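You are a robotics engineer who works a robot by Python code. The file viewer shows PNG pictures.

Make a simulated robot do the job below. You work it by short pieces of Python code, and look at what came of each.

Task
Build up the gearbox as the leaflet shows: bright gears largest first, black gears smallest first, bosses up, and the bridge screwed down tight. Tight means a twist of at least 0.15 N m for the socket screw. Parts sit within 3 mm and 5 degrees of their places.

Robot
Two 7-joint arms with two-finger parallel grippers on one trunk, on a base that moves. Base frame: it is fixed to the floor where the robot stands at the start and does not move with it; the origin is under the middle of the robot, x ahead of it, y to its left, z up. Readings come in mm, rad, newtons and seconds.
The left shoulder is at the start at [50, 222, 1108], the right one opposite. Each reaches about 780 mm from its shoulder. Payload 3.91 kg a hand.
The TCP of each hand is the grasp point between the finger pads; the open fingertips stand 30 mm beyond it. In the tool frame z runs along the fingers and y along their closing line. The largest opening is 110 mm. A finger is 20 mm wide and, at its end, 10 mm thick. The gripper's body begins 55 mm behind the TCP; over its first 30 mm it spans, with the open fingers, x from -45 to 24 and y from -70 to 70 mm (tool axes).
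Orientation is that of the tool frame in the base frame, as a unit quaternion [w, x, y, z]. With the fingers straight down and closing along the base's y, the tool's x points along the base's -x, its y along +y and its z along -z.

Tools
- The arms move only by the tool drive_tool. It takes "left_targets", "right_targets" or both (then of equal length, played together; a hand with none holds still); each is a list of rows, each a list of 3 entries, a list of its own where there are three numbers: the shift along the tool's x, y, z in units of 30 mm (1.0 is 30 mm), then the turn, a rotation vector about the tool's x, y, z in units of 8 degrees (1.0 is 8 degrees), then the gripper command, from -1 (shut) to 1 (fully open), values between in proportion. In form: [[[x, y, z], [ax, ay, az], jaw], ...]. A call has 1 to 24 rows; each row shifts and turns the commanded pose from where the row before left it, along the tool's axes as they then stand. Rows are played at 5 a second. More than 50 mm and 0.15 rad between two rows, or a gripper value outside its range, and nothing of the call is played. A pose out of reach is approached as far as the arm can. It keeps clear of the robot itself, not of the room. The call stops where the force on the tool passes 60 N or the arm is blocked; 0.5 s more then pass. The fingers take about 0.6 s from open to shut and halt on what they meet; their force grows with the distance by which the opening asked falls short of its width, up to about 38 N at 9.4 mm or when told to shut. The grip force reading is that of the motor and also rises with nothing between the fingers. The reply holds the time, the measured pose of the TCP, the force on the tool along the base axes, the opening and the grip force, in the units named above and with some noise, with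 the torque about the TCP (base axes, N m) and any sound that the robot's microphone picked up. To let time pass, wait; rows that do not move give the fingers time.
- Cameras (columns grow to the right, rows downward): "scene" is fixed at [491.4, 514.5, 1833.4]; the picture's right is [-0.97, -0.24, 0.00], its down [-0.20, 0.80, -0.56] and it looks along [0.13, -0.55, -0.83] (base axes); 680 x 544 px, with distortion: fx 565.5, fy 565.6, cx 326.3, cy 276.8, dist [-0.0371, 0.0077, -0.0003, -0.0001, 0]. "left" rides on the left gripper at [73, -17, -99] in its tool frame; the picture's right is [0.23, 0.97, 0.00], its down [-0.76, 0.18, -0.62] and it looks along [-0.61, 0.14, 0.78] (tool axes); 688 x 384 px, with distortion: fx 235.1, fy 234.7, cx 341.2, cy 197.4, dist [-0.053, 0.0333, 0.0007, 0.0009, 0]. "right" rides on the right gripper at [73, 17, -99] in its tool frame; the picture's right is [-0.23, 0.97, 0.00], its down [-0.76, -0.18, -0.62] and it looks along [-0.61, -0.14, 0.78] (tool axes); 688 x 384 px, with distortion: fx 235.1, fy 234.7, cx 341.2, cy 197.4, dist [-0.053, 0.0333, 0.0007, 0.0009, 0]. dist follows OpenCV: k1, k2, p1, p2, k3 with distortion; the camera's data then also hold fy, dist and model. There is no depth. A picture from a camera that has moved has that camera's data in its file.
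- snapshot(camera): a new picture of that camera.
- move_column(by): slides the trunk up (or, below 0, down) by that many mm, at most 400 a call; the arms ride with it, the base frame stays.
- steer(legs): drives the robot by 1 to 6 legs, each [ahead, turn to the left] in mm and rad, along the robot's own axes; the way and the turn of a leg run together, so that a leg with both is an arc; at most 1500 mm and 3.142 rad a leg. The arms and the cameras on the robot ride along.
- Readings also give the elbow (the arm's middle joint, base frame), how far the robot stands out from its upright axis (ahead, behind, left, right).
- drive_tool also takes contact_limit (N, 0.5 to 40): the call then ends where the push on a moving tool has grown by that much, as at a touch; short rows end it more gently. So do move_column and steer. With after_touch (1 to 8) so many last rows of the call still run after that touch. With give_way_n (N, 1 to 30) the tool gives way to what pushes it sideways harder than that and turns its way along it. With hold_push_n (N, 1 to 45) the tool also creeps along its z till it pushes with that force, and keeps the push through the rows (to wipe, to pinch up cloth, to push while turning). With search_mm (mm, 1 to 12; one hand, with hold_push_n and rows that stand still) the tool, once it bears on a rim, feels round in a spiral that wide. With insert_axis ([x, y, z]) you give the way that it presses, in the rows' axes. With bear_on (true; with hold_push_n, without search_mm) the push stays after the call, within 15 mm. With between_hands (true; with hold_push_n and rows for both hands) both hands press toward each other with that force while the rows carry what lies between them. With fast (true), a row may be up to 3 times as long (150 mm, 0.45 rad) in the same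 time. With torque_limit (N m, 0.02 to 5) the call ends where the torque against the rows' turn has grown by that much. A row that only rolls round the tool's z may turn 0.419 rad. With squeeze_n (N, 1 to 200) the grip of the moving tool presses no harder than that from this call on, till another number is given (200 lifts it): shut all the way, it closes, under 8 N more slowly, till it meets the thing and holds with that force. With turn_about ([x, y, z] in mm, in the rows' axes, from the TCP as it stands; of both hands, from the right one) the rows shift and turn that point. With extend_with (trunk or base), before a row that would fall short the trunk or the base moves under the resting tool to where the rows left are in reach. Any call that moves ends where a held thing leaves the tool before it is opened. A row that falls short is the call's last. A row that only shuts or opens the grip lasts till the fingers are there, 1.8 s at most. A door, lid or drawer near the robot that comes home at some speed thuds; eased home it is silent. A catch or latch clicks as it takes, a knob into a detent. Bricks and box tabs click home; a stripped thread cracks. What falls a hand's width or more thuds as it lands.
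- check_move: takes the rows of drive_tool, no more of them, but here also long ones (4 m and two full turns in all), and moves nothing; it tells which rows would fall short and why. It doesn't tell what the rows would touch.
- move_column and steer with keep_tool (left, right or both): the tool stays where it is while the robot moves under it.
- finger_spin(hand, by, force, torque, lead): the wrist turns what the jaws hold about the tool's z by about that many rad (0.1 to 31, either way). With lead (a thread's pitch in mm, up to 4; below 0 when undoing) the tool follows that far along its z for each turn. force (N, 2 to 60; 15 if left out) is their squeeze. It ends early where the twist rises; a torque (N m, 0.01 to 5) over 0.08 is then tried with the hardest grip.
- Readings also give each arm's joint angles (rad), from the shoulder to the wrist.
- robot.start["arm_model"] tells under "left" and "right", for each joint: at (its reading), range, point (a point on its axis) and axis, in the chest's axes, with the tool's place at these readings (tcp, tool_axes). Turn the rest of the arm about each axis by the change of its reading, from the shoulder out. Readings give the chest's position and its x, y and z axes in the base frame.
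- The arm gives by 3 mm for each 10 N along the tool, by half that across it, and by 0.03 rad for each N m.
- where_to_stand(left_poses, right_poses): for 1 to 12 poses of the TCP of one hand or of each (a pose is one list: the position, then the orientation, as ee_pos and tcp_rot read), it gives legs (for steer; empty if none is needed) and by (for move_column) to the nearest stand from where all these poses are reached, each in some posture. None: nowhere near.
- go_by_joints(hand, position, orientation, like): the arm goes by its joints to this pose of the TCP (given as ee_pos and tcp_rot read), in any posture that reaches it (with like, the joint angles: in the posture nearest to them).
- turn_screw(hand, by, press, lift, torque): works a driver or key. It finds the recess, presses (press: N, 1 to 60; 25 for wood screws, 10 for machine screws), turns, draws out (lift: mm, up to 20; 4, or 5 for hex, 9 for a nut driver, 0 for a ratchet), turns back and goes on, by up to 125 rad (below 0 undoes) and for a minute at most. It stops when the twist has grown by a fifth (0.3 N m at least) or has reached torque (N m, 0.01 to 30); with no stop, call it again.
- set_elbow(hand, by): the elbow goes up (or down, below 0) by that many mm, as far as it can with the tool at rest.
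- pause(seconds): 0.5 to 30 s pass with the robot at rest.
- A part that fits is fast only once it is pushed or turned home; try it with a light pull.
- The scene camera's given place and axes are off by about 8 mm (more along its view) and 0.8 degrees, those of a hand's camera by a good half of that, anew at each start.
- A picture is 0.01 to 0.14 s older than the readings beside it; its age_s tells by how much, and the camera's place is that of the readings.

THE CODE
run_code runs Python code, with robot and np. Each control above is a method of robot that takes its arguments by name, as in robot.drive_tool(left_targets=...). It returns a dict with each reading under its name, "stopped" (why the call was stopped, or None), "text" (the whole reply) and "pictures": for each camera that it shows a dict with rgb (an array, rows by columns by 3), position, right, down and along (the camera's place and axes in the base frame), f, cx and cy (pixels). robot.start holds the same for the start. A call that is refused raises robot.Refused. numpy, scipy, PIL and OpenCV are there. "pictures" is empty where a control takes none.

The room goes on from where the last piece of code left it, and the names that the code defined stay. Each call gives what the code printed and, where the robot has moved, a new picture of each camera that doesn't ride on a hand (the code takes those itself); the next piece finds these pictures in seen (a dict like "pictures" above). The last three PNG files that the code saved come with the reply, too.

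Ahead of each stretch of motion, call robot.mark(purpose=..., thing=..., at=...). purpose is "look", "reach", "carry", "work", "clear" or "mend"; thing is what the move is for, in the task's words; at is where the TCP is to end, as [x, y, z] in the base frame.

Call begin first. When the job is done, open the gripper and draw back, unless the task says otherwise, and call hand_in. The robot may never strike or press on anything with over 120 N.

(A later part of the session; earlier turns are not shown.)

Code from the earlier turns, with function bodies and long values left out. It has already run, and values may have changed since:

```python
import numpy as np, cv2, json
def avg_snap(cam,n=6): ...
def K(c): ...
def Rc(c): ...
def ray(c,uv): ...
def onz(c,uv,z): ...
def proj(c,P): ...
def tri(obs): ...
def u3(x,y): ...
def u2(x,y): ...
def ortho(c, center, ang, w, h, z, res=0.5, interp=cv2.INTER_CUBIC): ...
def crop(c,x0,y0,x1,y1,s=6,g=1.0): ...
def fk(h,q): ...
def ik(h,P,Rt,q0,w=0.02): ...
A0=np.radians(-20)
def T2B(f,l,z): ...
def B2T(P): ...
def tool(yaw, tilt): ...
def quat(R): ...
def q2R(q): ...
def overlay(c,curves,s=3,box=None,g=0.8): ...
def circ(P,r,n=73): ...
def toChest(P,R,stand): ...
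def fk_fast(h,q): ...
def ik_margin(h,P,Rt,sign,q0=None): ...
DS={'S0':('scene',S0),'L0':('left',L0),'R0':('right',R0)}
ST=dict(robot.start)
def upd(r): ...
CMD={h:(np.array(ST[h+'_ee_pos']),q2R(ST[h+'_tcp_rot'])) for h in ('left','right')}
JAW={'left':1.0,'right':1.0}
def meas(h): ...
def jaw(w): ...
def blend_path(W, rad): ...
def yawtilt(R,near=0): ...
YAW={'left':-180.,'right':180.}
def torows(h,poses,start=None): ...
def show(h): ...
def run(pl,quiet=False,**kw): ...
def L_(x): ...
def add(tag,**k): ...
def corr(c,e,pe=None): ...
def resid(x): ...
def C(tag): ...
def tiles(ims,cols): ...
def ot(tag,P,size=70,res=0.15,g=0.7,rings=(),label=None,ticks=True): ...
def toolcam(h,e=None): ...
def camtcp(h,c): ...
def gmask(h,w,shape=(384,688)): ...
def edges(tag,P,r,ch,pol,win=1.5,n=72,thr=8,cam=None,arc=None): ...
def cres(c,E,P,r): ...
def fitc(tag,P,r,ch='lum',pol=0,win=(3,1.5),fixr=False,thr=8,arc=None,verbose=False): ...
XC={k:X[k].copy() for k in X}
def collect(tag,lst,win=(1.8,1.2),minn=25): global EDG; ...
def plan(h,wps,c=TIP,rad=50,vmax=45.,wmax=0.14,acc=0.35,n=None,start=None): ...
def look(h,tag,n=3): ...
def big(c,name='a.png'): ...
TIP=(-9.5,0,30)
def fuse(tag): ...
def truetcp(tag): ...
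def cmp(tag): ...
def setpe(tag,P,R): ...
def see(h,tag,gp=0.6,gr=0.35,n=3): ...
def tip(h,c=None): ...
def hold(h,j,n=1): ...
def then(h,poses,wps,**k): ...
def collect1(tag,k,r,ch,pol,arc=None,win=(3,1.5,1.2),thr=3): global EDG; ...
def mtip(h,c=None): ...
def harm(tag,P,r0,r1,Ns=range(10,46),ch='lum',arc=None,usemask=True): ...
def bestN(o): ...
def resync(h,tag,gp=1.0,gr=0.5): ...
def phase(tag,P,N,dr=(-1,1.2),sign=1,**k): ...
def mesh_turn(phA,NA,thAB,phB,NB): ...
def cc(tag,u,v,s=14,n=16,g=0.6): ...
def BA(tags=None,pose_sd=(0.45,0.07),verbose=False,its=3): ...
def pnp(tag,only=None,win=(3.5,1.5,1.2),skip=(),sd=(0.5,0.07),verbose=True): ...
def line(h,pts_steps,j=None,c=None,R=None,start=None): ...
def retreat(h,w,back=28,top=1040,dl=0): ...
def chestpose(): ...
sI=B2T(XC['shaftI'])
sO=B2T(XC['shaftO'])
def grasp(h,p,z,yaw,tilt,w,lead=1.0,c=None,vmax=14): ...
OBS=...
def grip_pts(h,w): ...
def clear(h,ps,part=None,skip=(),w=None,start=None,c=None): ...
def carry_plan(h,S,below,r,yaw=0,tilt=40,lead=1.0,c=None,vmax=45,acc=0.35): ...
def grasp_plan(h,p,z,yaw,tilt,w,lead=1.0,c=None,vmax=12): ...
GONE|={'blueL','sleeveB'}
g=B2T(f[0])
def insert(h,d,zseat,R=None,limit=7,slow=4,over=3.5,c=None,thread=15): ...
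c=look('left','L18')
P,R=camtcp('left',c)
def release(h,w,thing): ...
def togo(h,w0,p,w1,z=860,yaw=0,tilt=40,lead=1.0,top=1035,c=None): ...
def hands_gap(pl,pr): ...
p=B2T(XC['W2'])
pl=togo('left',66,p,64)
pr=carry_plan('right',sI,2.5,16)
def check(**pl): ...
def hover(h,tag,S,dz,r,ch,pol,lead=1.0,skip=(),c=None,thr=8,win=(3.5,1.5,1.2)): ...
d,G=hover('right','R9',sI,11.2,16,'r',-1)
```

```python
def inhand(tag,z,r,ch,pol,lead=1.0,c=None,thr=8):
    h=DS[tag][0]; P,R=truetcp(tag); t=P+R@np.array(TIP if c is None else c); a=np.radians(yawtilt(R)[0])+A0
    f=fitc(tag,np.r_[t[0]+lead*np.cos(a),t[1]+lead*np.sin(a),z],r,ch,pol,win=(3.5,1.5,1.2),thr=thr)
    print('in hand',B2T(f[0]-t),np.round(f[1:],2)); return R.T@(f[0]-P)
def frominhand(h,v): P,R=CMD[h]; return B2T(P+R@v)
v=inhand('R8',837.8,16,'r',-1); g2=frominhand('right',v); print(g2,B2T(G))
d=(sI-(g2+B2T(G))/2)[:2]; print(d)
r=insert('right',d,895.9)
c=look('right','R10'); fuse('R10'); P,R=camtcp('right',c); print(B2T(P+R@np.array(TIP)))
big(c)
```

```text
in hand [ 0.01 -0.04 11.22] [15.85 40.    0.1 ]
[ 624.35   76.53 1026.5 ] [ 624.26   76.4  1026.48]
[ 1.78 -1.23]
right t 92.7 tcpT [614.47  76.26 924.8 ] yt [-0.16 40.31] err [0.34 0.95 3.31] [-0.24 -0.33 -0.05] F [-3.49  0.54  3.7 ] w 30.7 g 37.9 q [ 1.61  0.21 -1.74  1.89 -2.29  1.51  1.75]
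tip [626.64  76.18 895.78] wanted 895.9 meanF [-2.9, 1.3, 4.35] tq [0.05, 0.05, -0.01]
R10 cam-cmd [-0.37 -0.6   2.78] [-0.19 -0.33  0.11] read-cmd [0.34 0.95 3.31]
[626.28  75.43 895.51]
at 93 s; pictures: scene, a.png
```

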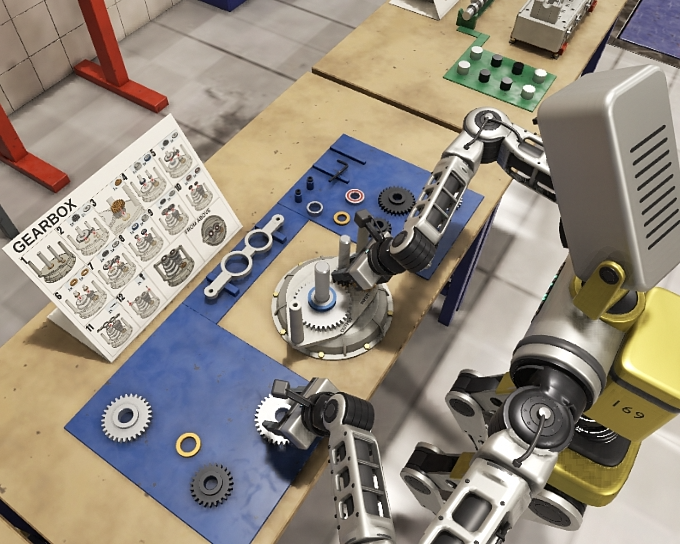

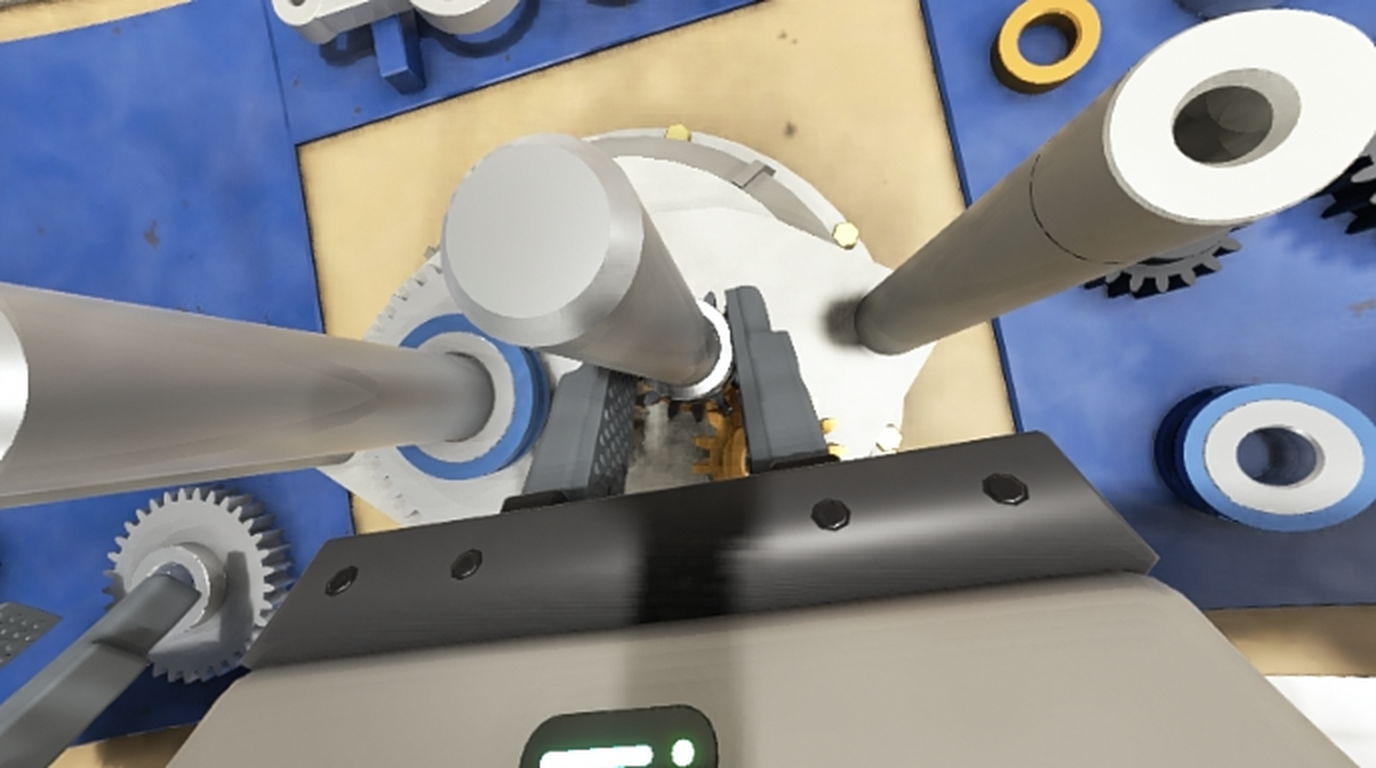

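```python
def release(h,w,thing):
    t=tip(h); robot.mark(purpose='clear',thing=thing,at=L_(T2B(t[0]-40,t[1],1060)))
    dz=meas(h)[0][2]-CMD[h][0][2]; P,R=CMD[h]; ps=[]
    if dz>1.2: P=P+[0,0,min(dz,4)-0.5]; ps.append((P,R,JAW[h],YAW[h]))
    run({h:ps+[(P,R,jaw(w),YAW[h])]},quiet=True)
pnp('L19',skip=('W2',))
f=fitc('L19',XC['W2'],14.6,'lum',1); p=B2T(f[0]); print(p,f[1:])
release('right',46,'small sleeve')
pB2=B2T(XC['B2'])
pr=togo('right',46,pB2,56); pl=grasp_plan('left',p,837.8,0,40,64)
clear('right',pr); assert check(left=pl,right=pr)
robot.mark(purpose='reach',thing='second black gear (right hand), second bright gear (left hand)',at=L_(pr[-1][0]))
run({'left':pl,'right':pr})
c=see('left','L20',gp=0.5); c2=see('right','R11',gp=0.8); print(tip('left'),mtip('left'))
vW2=inhand('L20',844.1,14.8,'lum',1)
GONE|={'W2'}
pnp('R11')
tiles([ot('L20',XC['W2'],130,.26),ot('R11',np.r_[XC['B2'][:2],844.3],75,.15,g=.5)],2).save('b.png'); big(c2)
```

```text
pnp [ 0.11  0.17 -0.16] [-0.04  0.07  0.07] 
[561.58 373.96 843.99] (np.float64(14.761556594113673), 72, np.float64(0.11839157097581401))
right 13 rows; clearance [('idler', 7.7, 0), ('W1', 9.1, 0), ('shaftI', 10.4, 3), ('blueL', 14.7, 0)]
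every row is in reach
left t 96.6 tcpT [548.61 372.71 867.  ] yt [ 0.04 40.24] err [ 0.03 -1.25  0.11] [ 0.08 -0.24  0.04] F [-0.73  0.26 -1.4 ] w 46.1 g 38.2 q [ 1.55  1.52 -1.96  2.37 -2.56  0.93  1.21]
right t 96.6 tcpT [ 639.22 -116.29  889.7 ] yt [ 0.07 39.93] err [2.05 0.22 0.61] [-0.24  0.07  0.07] F [-1.05  0.26  0.5 ] w 55.5 g 0.0 q [ 1.44  0.87 -1.68  2.11 -2.45  1.26  1.41]
L20 cam-cmd [-0.26  0.53  0.25] [ 0.07 -0.17  0.01] read-cmd [ 0.03 -1.25  0.11]
R11 cam-cmd [ 0.72 -1.12  0.69] [-0.21  0.01  0.11] read-cmd [2.05 0.22 0.61]
[560.56 373.8  837.91] [560.74 372.76 837.96]
in hand [0.87 0.09 6.19] [14.73 72.    0.2 ]
pnp [0.67 0.11 0.65] [-0.11  0.03  0.09] redS[ 0.  -0.1] redS[-0.2 -0. ] washR[0.2 0. ] W4[-0.  0.]
at 97 s; pictures: scene, b.png, a.png
```

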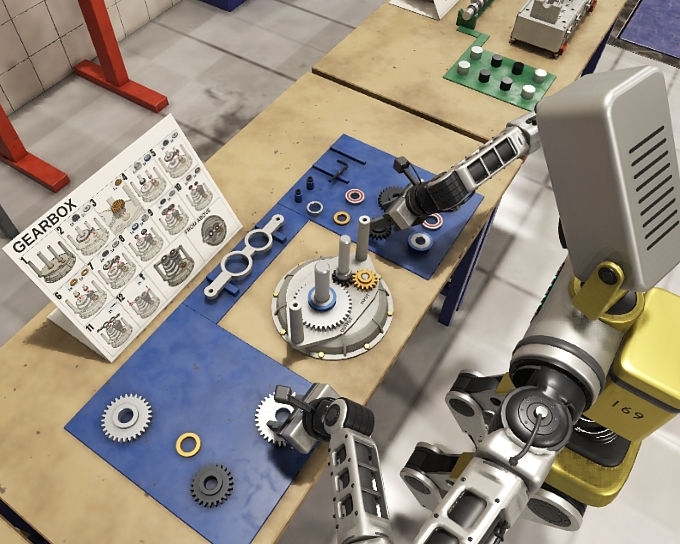

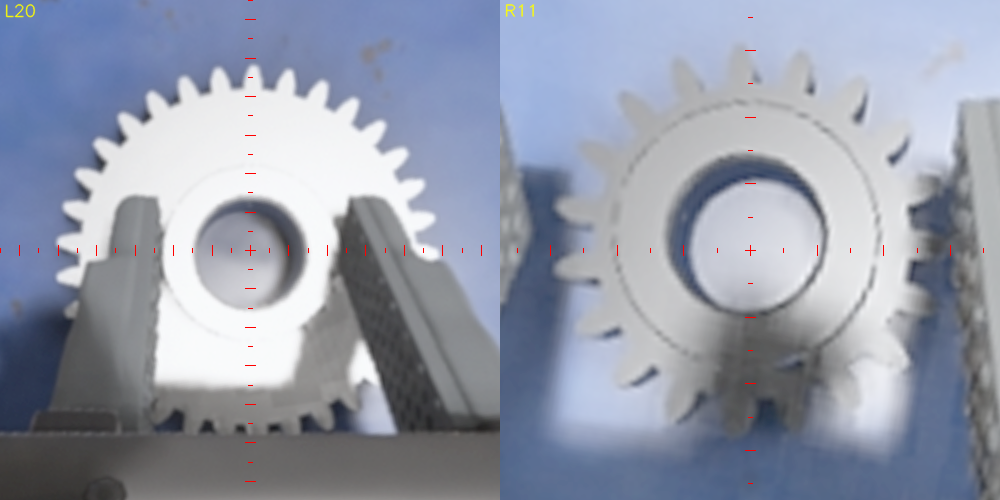

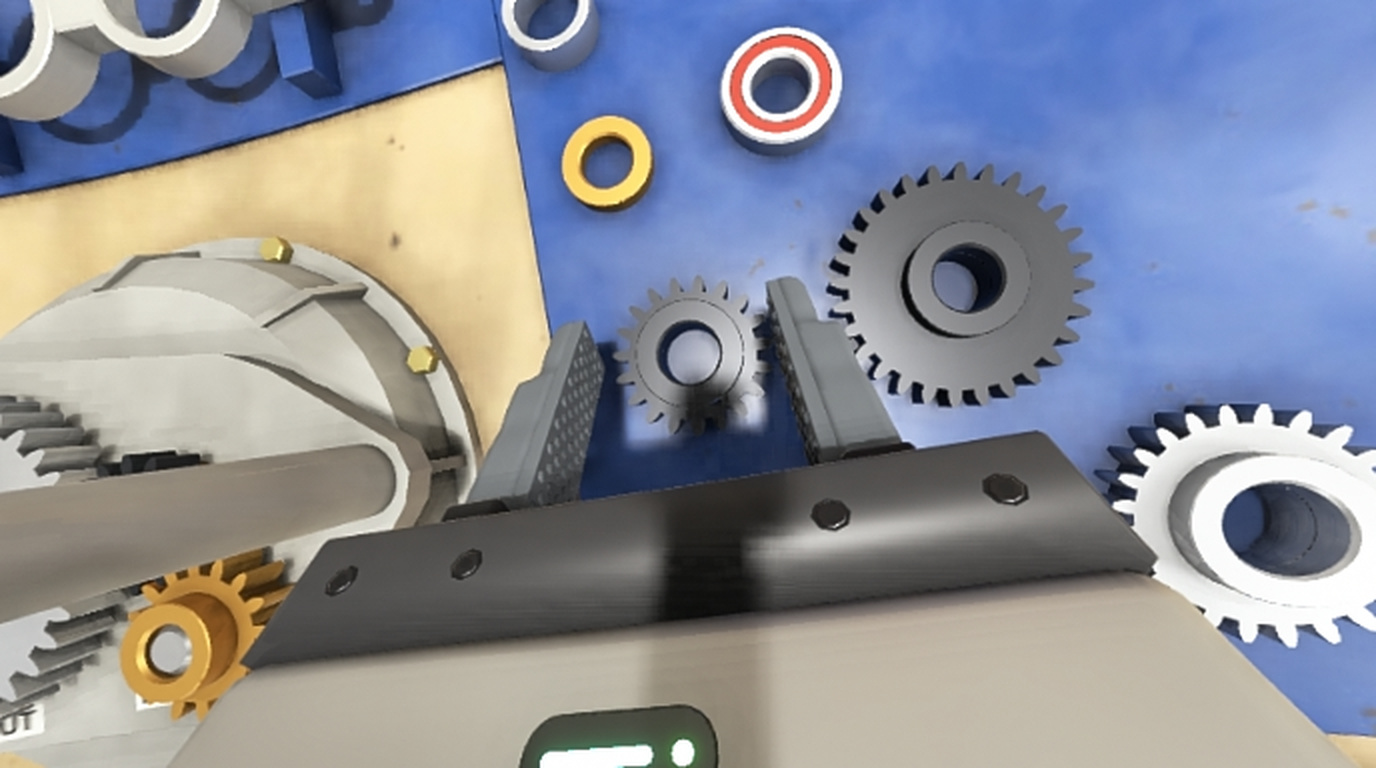

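```python
f=fitc('R11',T2B(652.7,-116.1,844.3),12,'lum',1); pB2=B2T(f[0]); print(pB2,f[1:])
print(bestN(harm('R11',np.r_[f[0][:2],837],28,30,ch='yel')))
phB=phase('R11',np.r_[f[0][:2],837],19,ch='yel'); P,R=truetcp('L20'); phW=phase('L20',P+R@vW2-[0,0,7.2],33,arc=(-60,60),ch='r'); print(phB,phW)
dB=mesh_turn(phW[0],33,-90,phB[0],19); print('turn',dB)
robot.mark(purpose='reach',thing='second black gear',at=L_(T2B(pB2[0]-13,pB2[1],867)))
run({'right':grasp_plan('right',pB2,837.8,-dB,40,56)})
c=see('right','R12',gp=0.5); print(tip('right'),mtip('right')); vB2=inhand('R12',844.3,12,'lum',1)
pr=carry_plan('right',sI,13.5,31.5); clear('right',pr,(31.5,-13.5),w=39); assert check(right=pr) and 37<ST['right_gripper_width']<41
robot.mark(purpose='carry',thing='second black gear',at=L_(T2B(sI[0]-13,sI[1],950)))
run({'right':pr})
d,G=hover('right','R13',sI,6.5,12,'lum',1); print(frominhand('right',vB2))
print(phase('R13',G-[0,0,7.2],19,arc=(-50,50),sign=-1))
big(DS['R13'][1]); tiles([ot('R13',G,75,.15,g=.8),ot('R13',XC['shaftI'],50,.1,g=1.2)],3).save('b.png')
```

```text
[ 652.39 -115.98  844.3 ] (np.float64(12.245477302016113), 70, np.float64(0.09450641021037026))
(19, np.float64(9.4), np.float64(3.59))
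(np.float64(3.6605487981560323), np.float64(9.910510906556983)) (np.float64(-1.9012626783519941), np.float64(78.71961773482306))
turn -0.3583557252288756
right t 98.4 tcpT [ 638.75 -115.29  867.2 ] yt [ 0.15 40.  ] err [-0.63  0.77  0.31] [-0.    0.   -0.21] F [-0.6  -0.11  0.2 ] w 39.2 g 37.9 q [ 1.41  0.86 -1.72  2.09 -2.51  1.23  1.45]
R12 cam-cmd [-1.49 -0.69  0.4 ] [-0.16  0.02 -0.17] read-cmd [-0.63  0.77  0.31]
[ 650.86 -115.99  837.98] [ 650.76 -115.26  838.11]
in hand [ 1.31 -0.19  6.32] [12.2 71.   0.1]
right 11 rows; clearance [('part-shaftI', 7.0, 10), ('shaftI', 20.2, 10), ('part-postR', 30.1, 10), ('part-shaftO', 33.0, 10)]
every row is in reach
right t 101.0 tcpT [ 614.11   73.47 1055.3 ] yt [ 0.11 40.27] err [ 1.03 -1.76 -1.49] [-0.07 -0.27  0.11] F [ 0.63  1.19 -2.7 ] w 39.2 g 37.7 q [ 1.81  0.23 -1.5   1.85 -2.02  1.65  1.59]
R13 cam-cmd [-0.48 -2.58 -0.84] [ 0.02 -0.02  0.15] read-cmd [ 1.03 -1.76 -1.49]
pnp [-0.16 -0.23  0.36] [ 0.02 -0.16  0.09] postL[0.  0.2] postR[ 0. -0.] postL[-0.1 -0.4] shaftI[0.  0.1] brL[-0.1 -0.4] brR[0.1 0.3] redS[0.1 0. ] redS[-0.1 -0. ] redL[-0.3 -0.2] redL[-0.1 -0. ] washR[ 0.1 -0.1] washL[0.  0.8] sleeveA[-0.   0.1] W3[-0.1  0. ] W4[0.  0.1] blueR[-0.2 -0. ]
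tip [ 625.53   73.48 1027.21] part [ 626.84   73.28 1033.71] [12.19 72.    0.09] move [-0.75  1.95]
[ 626.82   73.28 1033.53]
(np.float64(3.311268758644143), np.float64(74.25773659724162))
at 101 s; pictures: scene, a.png, b.png
```

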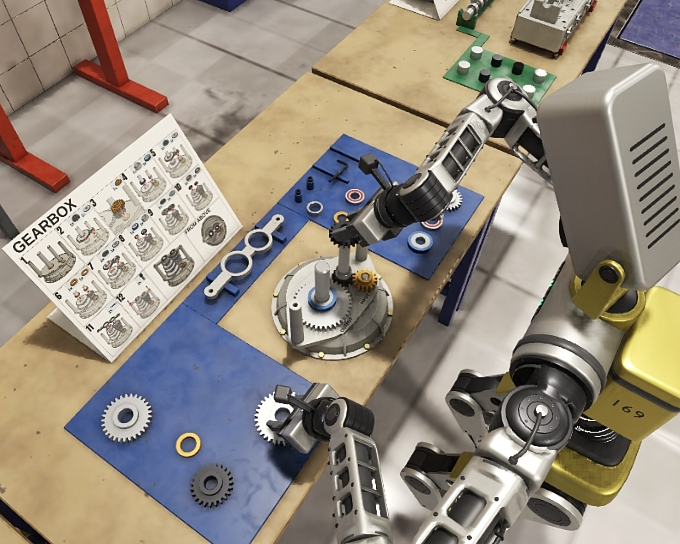

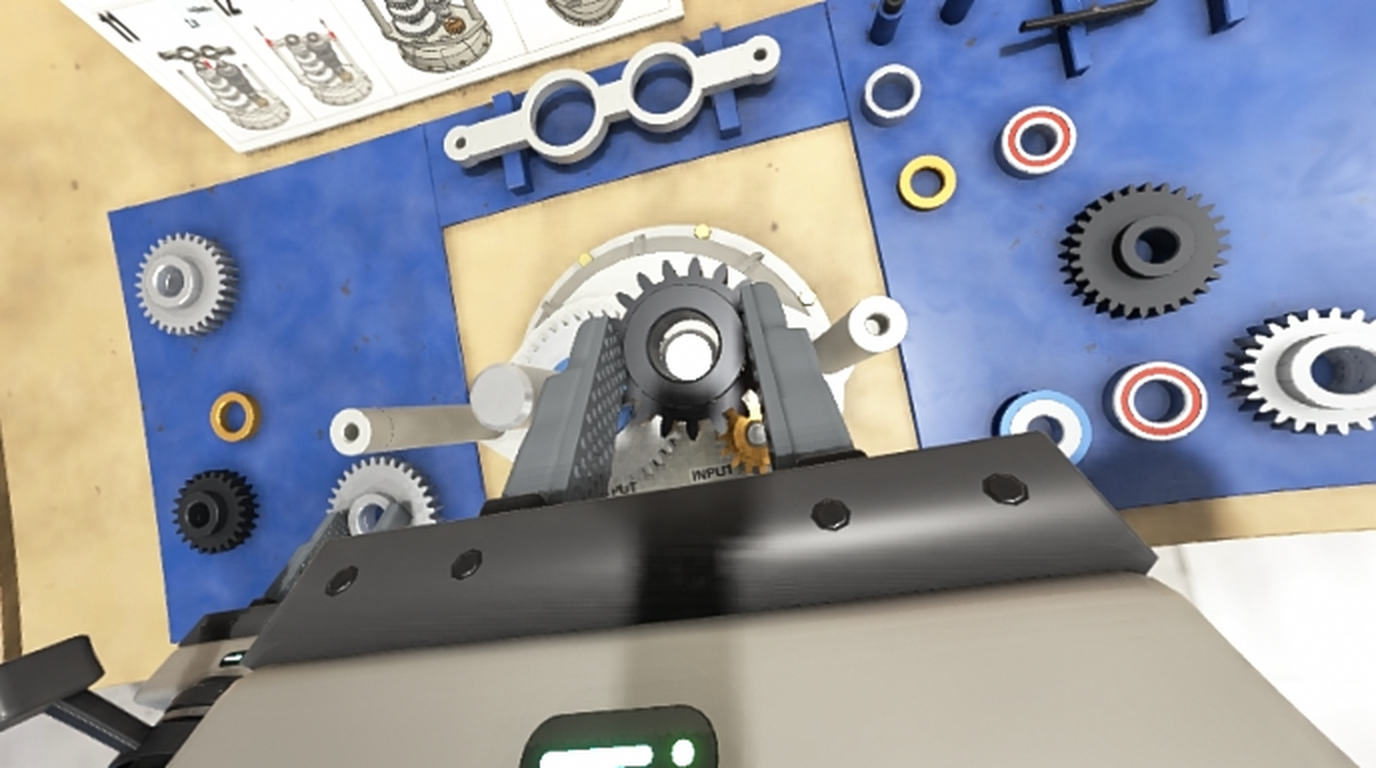

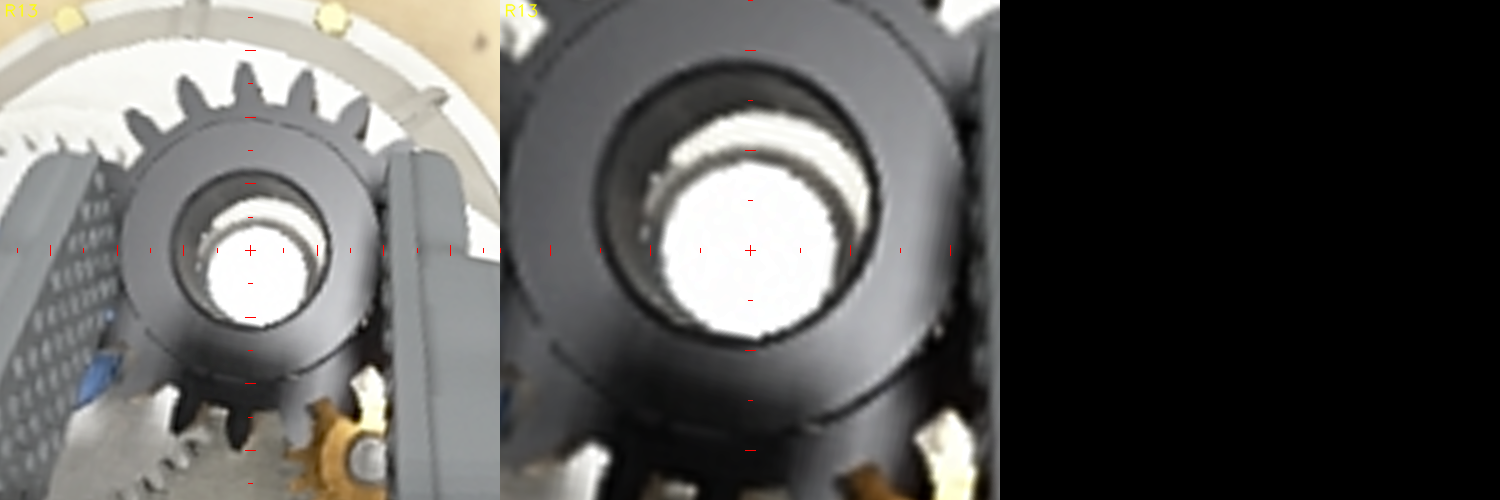

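```python
r=insert('right',d,921.1,over=2.5)
c=look('right','R14'); fuse('R14'); P,R=camtcp('right',c); t=B2T(P+R@np.array(TIP)); print(t)
Gc=P+R@vB2
print(phase('R14',Gc-[0,0,7.2],19,arc=(-60,-10),sign=-1,usemask=False),phase('R14',Gc-[0,0,7.2],19,arc=(150,210),sign=-1))
tiles([ot('R14',Gc-[0,0,7.2],75,.15,g=.7),crop(c,200,60,480,290,3)],2).save('b.png')
```

```text
right t 106.7 tcpT [613.24  74.11 950.3 ] yt [ 0.07 40.28] err [ 0.57 -1.26  2.65] [-0.23 -0.08 -0.06] F [ 0.25 -2.14  0.3 ] w 39.2 g 38.0 q [ 1.64  0.22 -1.68  1.9  -2.24  1.55  1.72]
tip [625.39  74.04 921.27] wanted 921.1 meanF [-0.13, -2.82, 0.42] tq [-0.11, 0.04, 0.0]
R14 cam-cmd [-0.86 -1.59  3.89] [-0.17 -0.07 -0.07] read-cmd [ 0.57 -1.26  2.65]
[624.67  73.88 921.89]
(np.float64(2.4529618058836866), np.float64(62.372266787738674)) (np.float64(3.9402196389948667), np.float64(27.36059517632633))
at 107 s; pictures: scene, b.png
```

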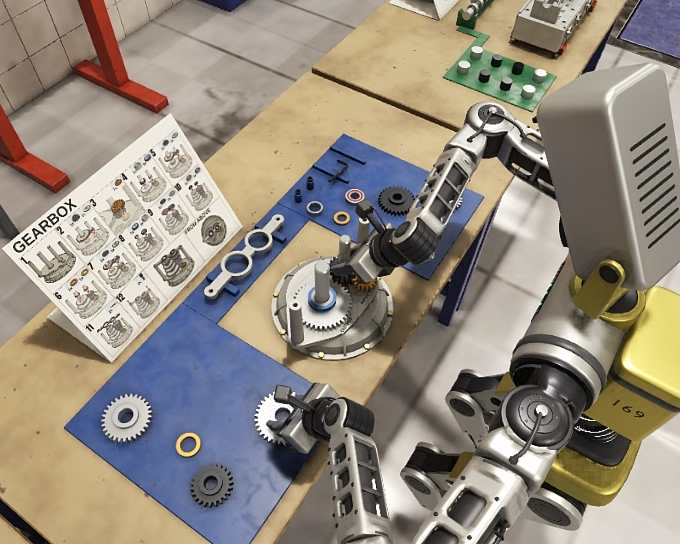

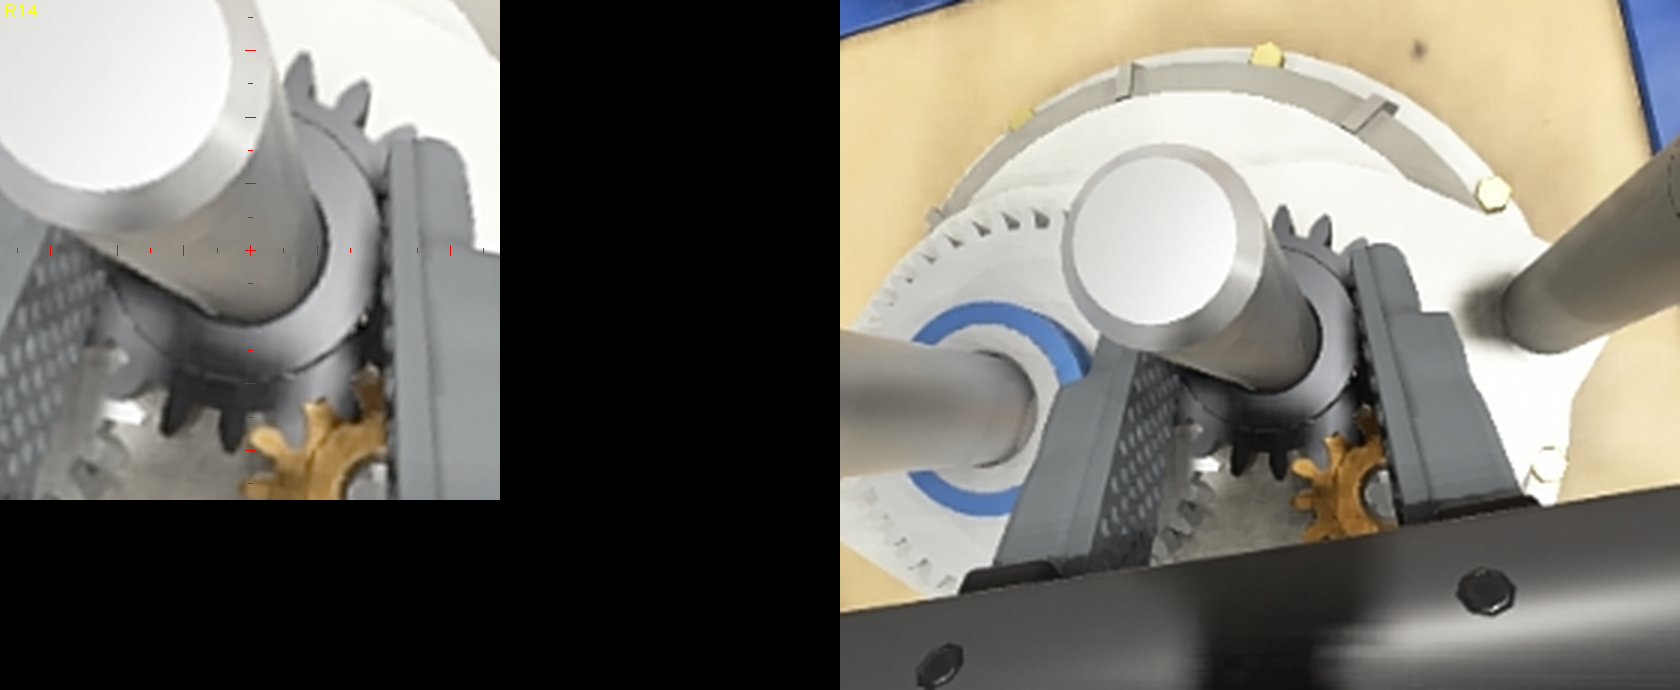

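```python
release('right',54,'second black gear')
OBS['B2']=[626.1,75.2,31.5,920]
pw=B2T(XC['washR'])
pr=togo('right',54,pw,54,z=855,lead=0.5); pl=carry_plan('left',sO,13.5,52.5,vmax=38,acc=0.25)
clear('right',pr); clear('left',pl,(52.5,-13.5),w=46); hands_gap(pl,pr); assert check(left=pl,right=pr)
robot.mark(purpose='carry',thing='second bright gear',at=L_(T2B(sO[0]-13,sO[1],950)))
run({'left':pl,'right':pr})
c2=see('right','R15',gp=0.8)
d,G=hover('left','L21',sO,6.2,14.8,'lum',1); print(frominhand('left',vW2))
phW=phase('L21',G-[0,0,7.2],33,arc=(-60,60),ch='b'); dW=mesh_turn(3.2,19,90,phW[0],33); print(phW,'turn',dW,yawtilt(CMD['left'][1]))
big(DS['L21'][1]); tiles([ot('L21',G-[0,0,7.2],130,.26,g=1.5),ot('L21',XC['shaftO'],50,.1,g=1.2),ot('R15',XC['washR'],50,.1,g=1.)],3).save('b.png')
```

```text
right 13 rows; clearance [('B2', 3.1, 0), ('shaftI', 12.4, 3), ('blueL', 15.2, 0), ('postR', 18.3, 0)]
left 15 rows; clearance [('part-shaftO', 7.0, 14), ('part-shaftI', 14.9, 14), ('shaftO', 20.2, 14), ('part-postL', 23.0, 14)]
hands gap (171, 14)
every row is in reach
left t 110.9 tcpT [ 612.21  150.89 1056.  ] yt [-0.07 39.88] err [ 0.16 -2.41 -0.79] [ 0.05  0.12 -0.07] F [-0.17  0.47 -7.6 ] w 46.1 g 38.0 q [ 1.99  0.62 -1.68  2.1  -1.9   1.46  1.52]
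right t 110.9 tcpT [726.95 -93.3  885.  ] yt [ 0.07 40.28] err [0.6  1.33 0.91] [-0.17 -0.28  0.07] F [-0.51  0.24 -0.2 ] w 54.3 g 0.1 q [ 1.46  0.66 -1.68  1.72 -2.37  1.13  1.28]
R15 cam-cmd [-0.69  0.56  0.41] [-0.18 -0.15  0.08] read-cmd [0.6  1.33 0.91]
L21 cam-cmd [ 0.27 -2.46 -0.68] [ 0.02  0.17 -0.05] read-cmd [ 0.16 -2.41 -0.79]
pnp [0.07 0.21 0.45] [ 0.04  0.08 -0.02] postL[0.2 0.4] postR[ 0.2 -0. ] postL[-0.1 -0.4] postR[0.  0.5] shaftI[-0.2 -0.4] brL[-0.1 -0. ] brR[0.3 0. ] redL[-0.1 -0.3] redL[-0.2 -0.3] washR[-0.   0.3] washL[0.1 0.1] sleeveA[ 0.1 -0. ] blueR[-0.1 -0.5]
tip [ 624.03  151.58 1027.52] part [ 625.11  151.63 1033.72] [15.01 70.    0.11] move [-0.05  1.67]
[ 624.92  151.67 1033.71]
(np.float64(-1.876542985255835), np.float64(41.63257204782543)) turn 0.03411874283158271 (np.float64(-0.044712602681698854), np.float64(39.86177329120843))
at 111 s; pictures: scene, a.png, b.png
```

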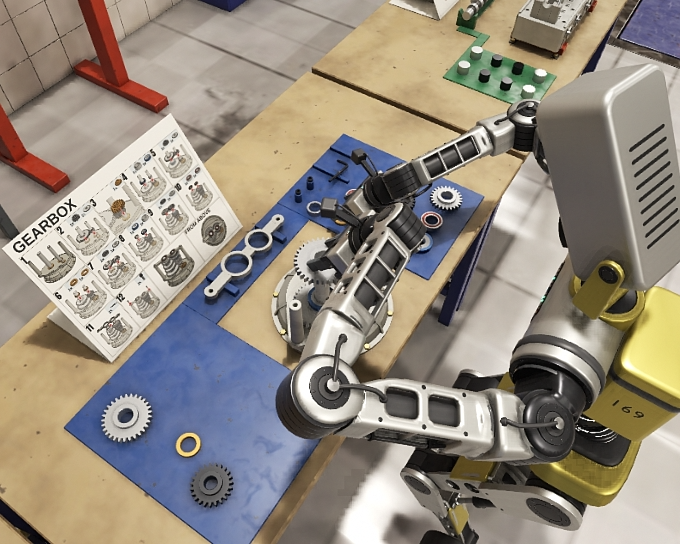

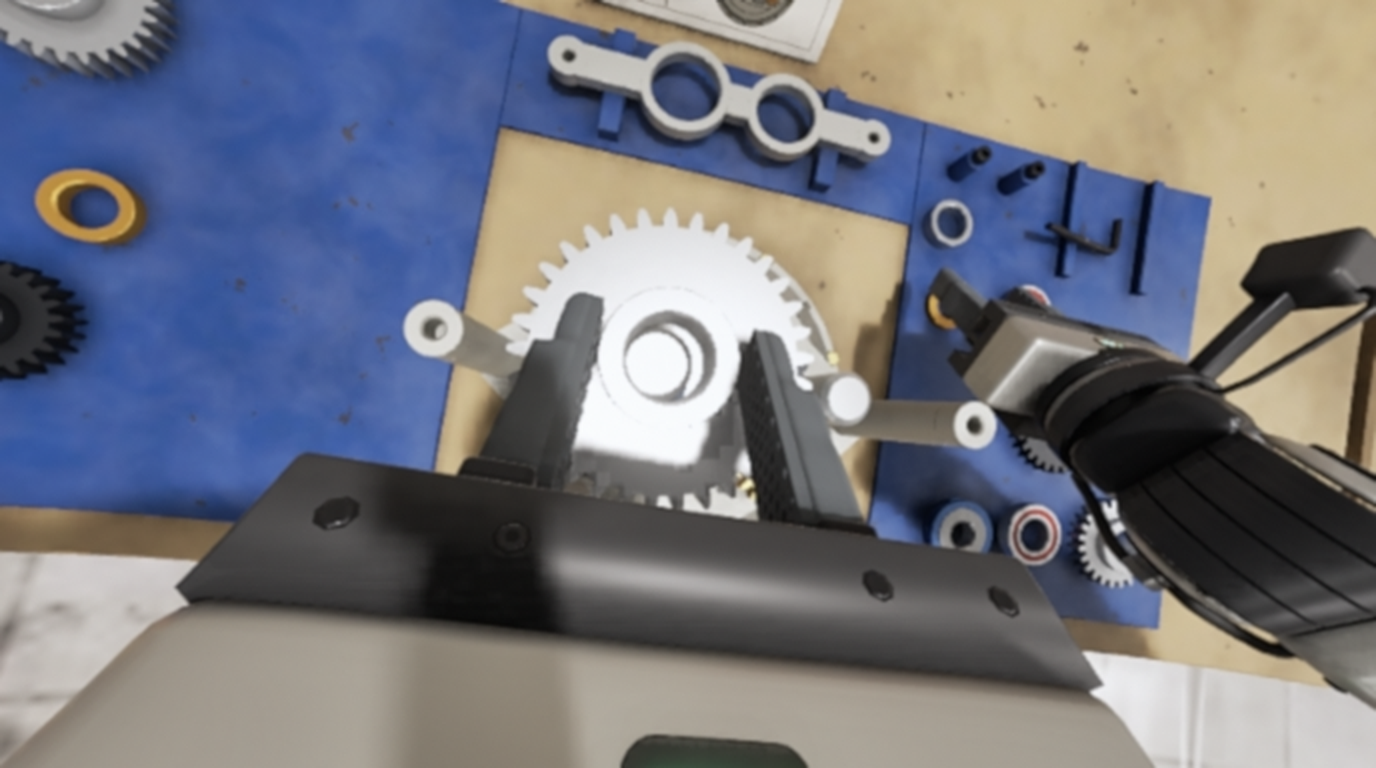

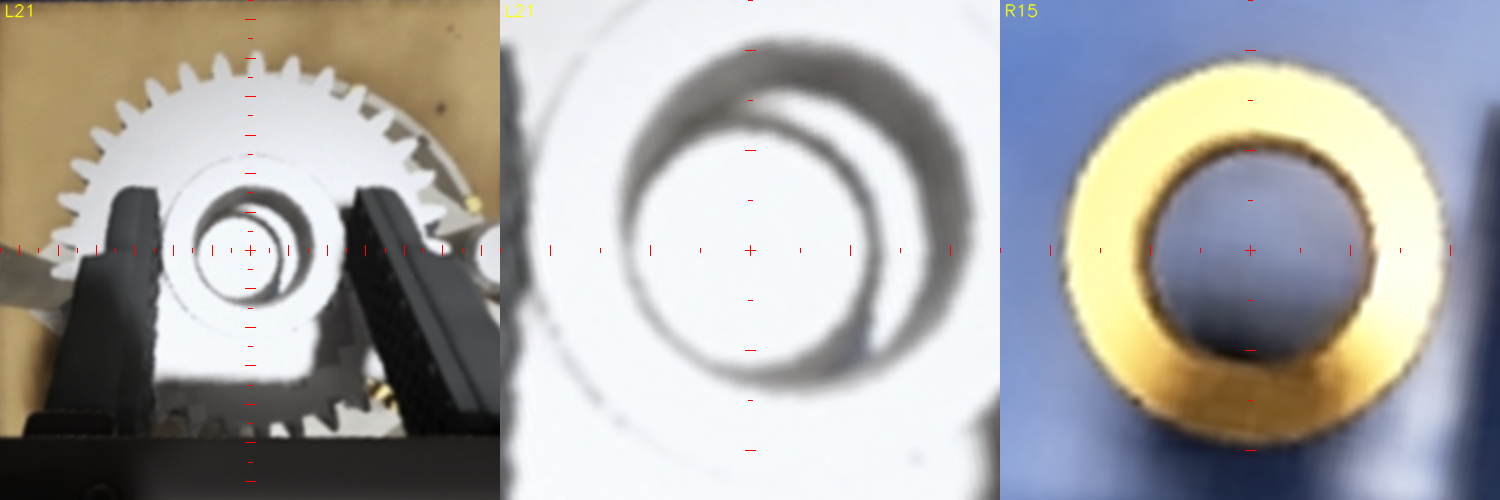

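```python
def insert(h,d,zseat,R=None,limit=7,slow=4,over=2.5,c=None,thread=15,fine=1.8):
    t=tip(h,c); x,y=t[0]+d[0],t[1]+d[1]
    zs=zseat+slow; z1=max(t[2]-thread,zs)
    seg=[([x,y,t[2]-2.5],5),([x,y,z1],4.2)]
    if z1>zs+0.1: seg.append(([x,y,zs],18))
    seg.append(([x,y,zseat-over],fine))
    ps=line(h,seg,R=R,c=c); assert len(ps)<=24,len(ps)
    ps+=[ps[-1]]*min(2,24-len(ps))
    r=run({h:ps},contact_limit=limit)
    print('tip',mtip(h,c),'wanted',round(zseat,1),'meanF',r.get(h+'_mean force'),'tq',r[h+'_torque']); return r
r=insert('left',d,921,limit=9,slow=15,over=3.5,fine=2.2)
c=look('left','L22'); fuse('L22'); P,R=camtcp('left',c); print(B2T(P+R@np.array(TIP)))
crop(c,150,20,540,290,4).save('a.png')
```

```text
STOPPED: stopped in row 4 (left hand): the force on the tool changed by as much as was asked; the commanded pose now lies on the row's line, as far along as the tool got
left t 112.3 tcpT [ 612.94  148.6  1048.8 ] yt [ 0.02 40.03] err [0. 0. 0.] [0. 0. 0.] F [ 0.76 -0.04 -0.6 ] w 0.0 g 28.2 q [ 1.97  0.62 -1.69  2.11 -1.93  1.46  1.53]
tip [ 624.96  148.94 1019.72] wanted 921 meanF None tq [0.03, -0.03, 0.06]
L22 cam-cmd [0.08 1.51 0.83] [ 0.    0.14 -0.02] read-cmd [0. 0. 0.]
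[ 624.97  149.69 1020.12]
at 112 s; pictures: scene, a.png
```

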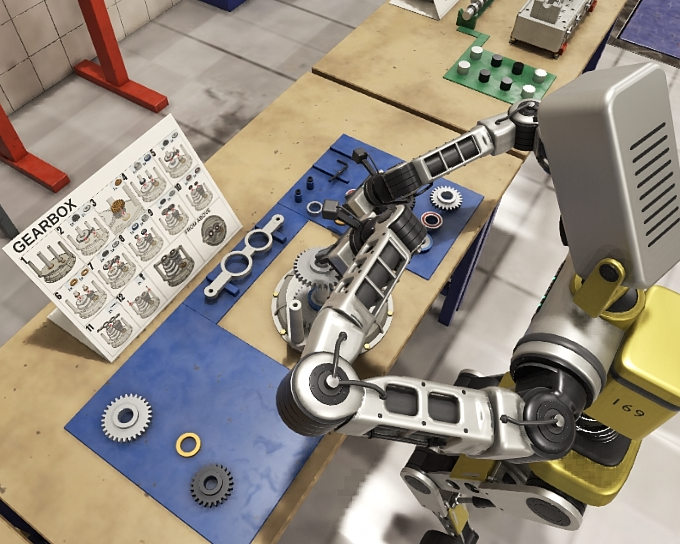

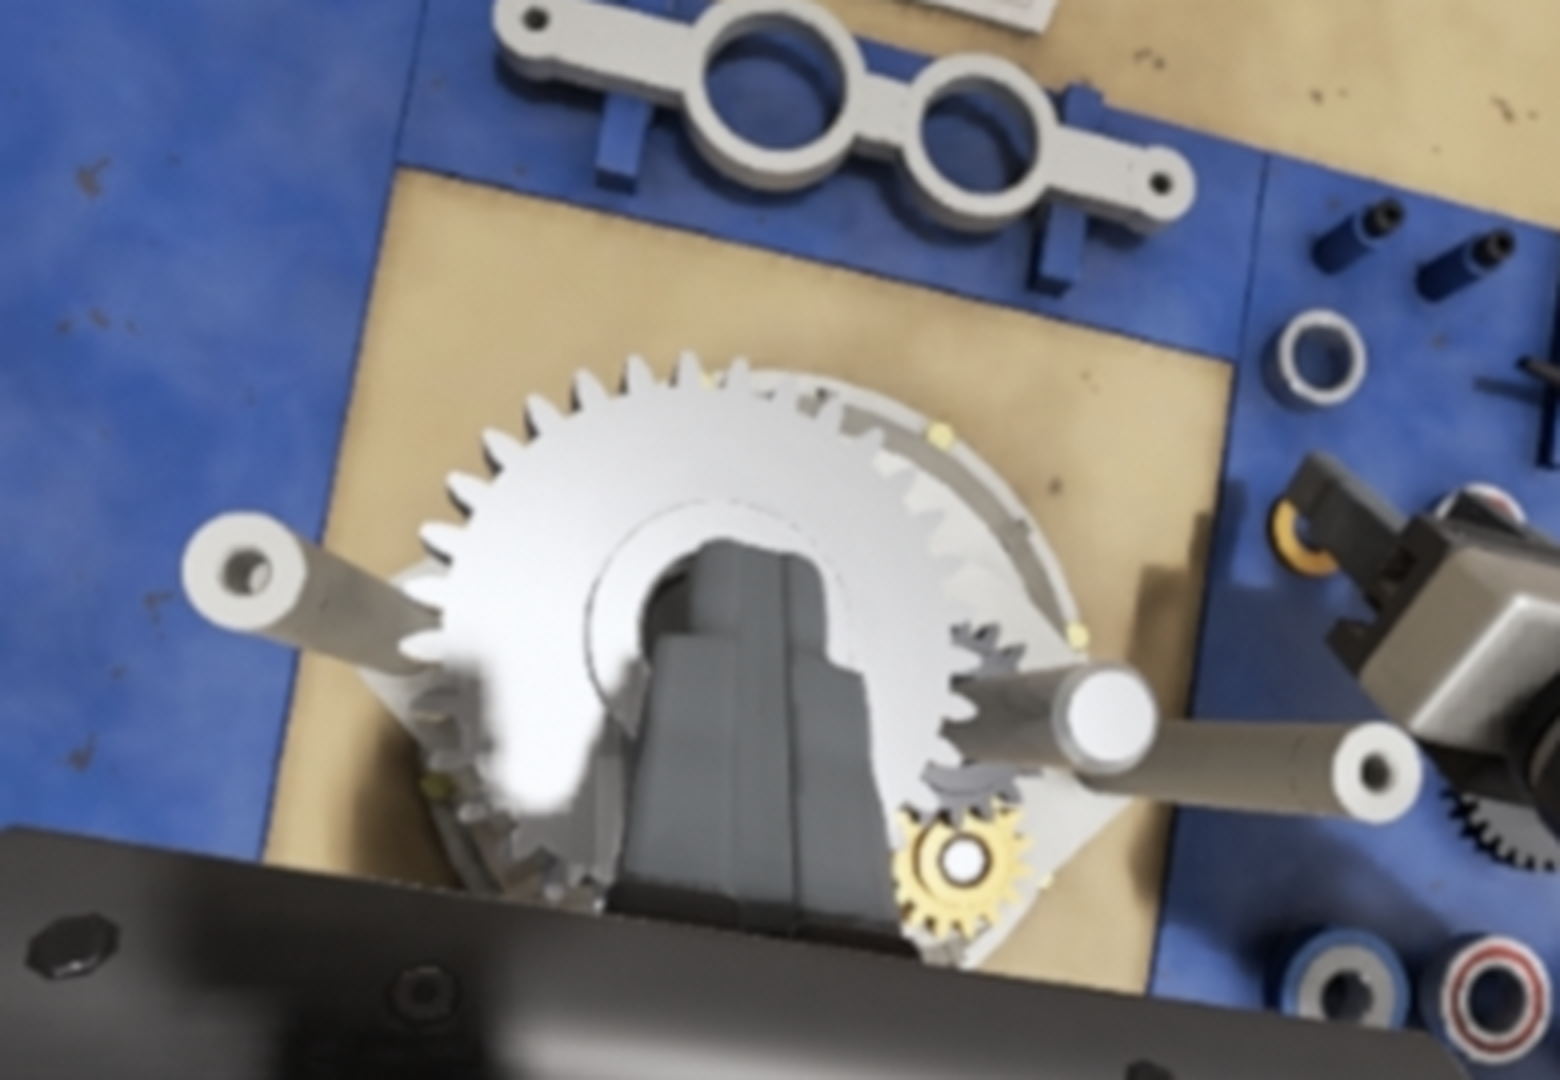

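```python
print(r['text'])
S3=look('scene','S3',8); c=look('left','L23'); fuse('L23'); DS['L23'][1]['w']=0
pnp('L23',skip=('shaftO',))
print(tip('left'))
for z in (1002,1006,1010):
    f=fitc('L23',np.r_[XC['shaftO'][:2],z],23,'lum',0,win=(5,2,1.2),thr=2); print(z,B2T(f[0]),np.round(f[1:],2))
for tg in ('L23','S3'):
    out=[(round(abs(harm(tg,np.r_[XC['shaftO'][:2],z],48.5,51,[33],ch='b',arc=(-30,100))[33]),1),z) for z in range(915,1020,2)]
    print(tg,sorted(out)[::-1][:3])
crop(S3,260,210,400,350,9).save('b.png'); big(c)
```

```text
time_s: 112.3
left_ee_pos: [626.8, -70.0, 1048.8]
left_tcp_rot: [0.054, 0.925, -0.165, 0.338]
left_contact_force: [0.7, -0.3, -0.6]
left_torque: [0.03, -0.03, 0.06]
left_gripper_width: 0.0
left_grip_force: 28.2
left_joint angles: [1.974, 0.618, -1.691, 2.114, -1.929, 1.461, 1.527]
left_elbow: [565.1, 255.7, 1205.8]
right_ee_pos: [650.2, -340.1, 884.7]
right_tcp_rot: [0.06, 0.925, -0.163, 0.338]
right_contact_force: [-0.2, 0.6, -0.8]
right_torque: [0.05, -0.01, 0.03]
right_gripper_width: 54.3
right_grip_force: 0.0
right_joint angles: [1.457, 0.663, -1.681, 1.721, -2.367, 1.129, 1.283]
right_elbow: [312.1, -471.2, 1079.2]
left joints allow a turn about the tool's z of: [4.538, -1.571]
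trunk travel left (down, up): [-351.0, 131.0]
robot x, y, heading: [169.1, 0.9, -0.353]
stands out: [598.0, 293.0, 437.0, 455.0]
chest position: [165.7, -2.7, 1109.0]
chest axes: [[0.9389, -0.3443, -0.0004], [0.3443, 0.9389, 0.0017], [-0.0002, -0.0018, 1.0]]
stopped in row 4 (left hand): the force on the tool changed by as much as was asked; the commanded pose now lies on the row's line, as far along as the tool got
L23 cam-cmd [0.08 1.51 0.83] [ 0.    0.14 -0.02] read-cmd [0. 0. 0.]
pnp [-0.7   0.04 -0.75] [ 0.   -0.01 -0.07] postL[0.1 0.4] postR[0.1 0.1] postL[-0.1 -0.4] shaftI[ 0.  -0.1] brL[-0.1 -0.1] brR[0.2 0.2] redS[-1.   0.5] redL[-0.2 -0.1] redL[-0.2 -0. ] washR[0.  0.4] washL[0.2 0. ] sleeveA[ 0.1 -0.1] W4[-0.  -0.5] blueR[-0.3 -0.2]
[ 624.26  149.73 1019.37]
Traceback (most recent call last):
  File "code62", line 7, in <module>
    f=fitc('L23',np.r_[XC['shaftO'][:2],z],23,'lum',0,win=(5,2,1.2),thr=2); print(z,B2T(f[0]),np.round(f[1:],2))
                                                                                        ~^^^
TypeError: 'NoneType' object is not subscriptable
at 112 s; pictures: none, as the robot has not moved
```

```python
DS['L23'][1]['mask']=gmask('left',0)
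for tg in ('L23','S3'):
    out=[(round(abs(harm(tg,np.r_[XC['shaftO'][:2],z],48.5,51,[33],ch='b',arc=(-30,100))[33]),1),z) for z in range(915,1020,2)]
    print(tg,sorted(out)[::-1][:3])
c2=look('right','R16')
crop(S3,260,210,400,350,9).save('b.png')
overlay(C('L23'),[(circ(np.r_[XC['shaftO'][:2],1001],52.5),(255,0,0)),(circ(np.r_[XC['shaftO'][:2],1009],23),(0,255,0))],7,(230,90,450,260),1.2).save('a.png')
big(c2,'c.png')
```

```text
L23 [(np.float64(43.1), 1005), (np.float64(42.8), 1007), (np.float64(41.3), 1009)]
S3 [(np.float64(29.8), 1007), (np.float64(28.8), 1009), (np.float64(27.6), 1005)]
R16 cam-cmd [-1.1  -3.35 -0.27] [-0.02 -0.22  0.01] read-cmd [ 0.99 -3.34  0.08]
at 112 s; pictures: b.png, a.png, c.png
```

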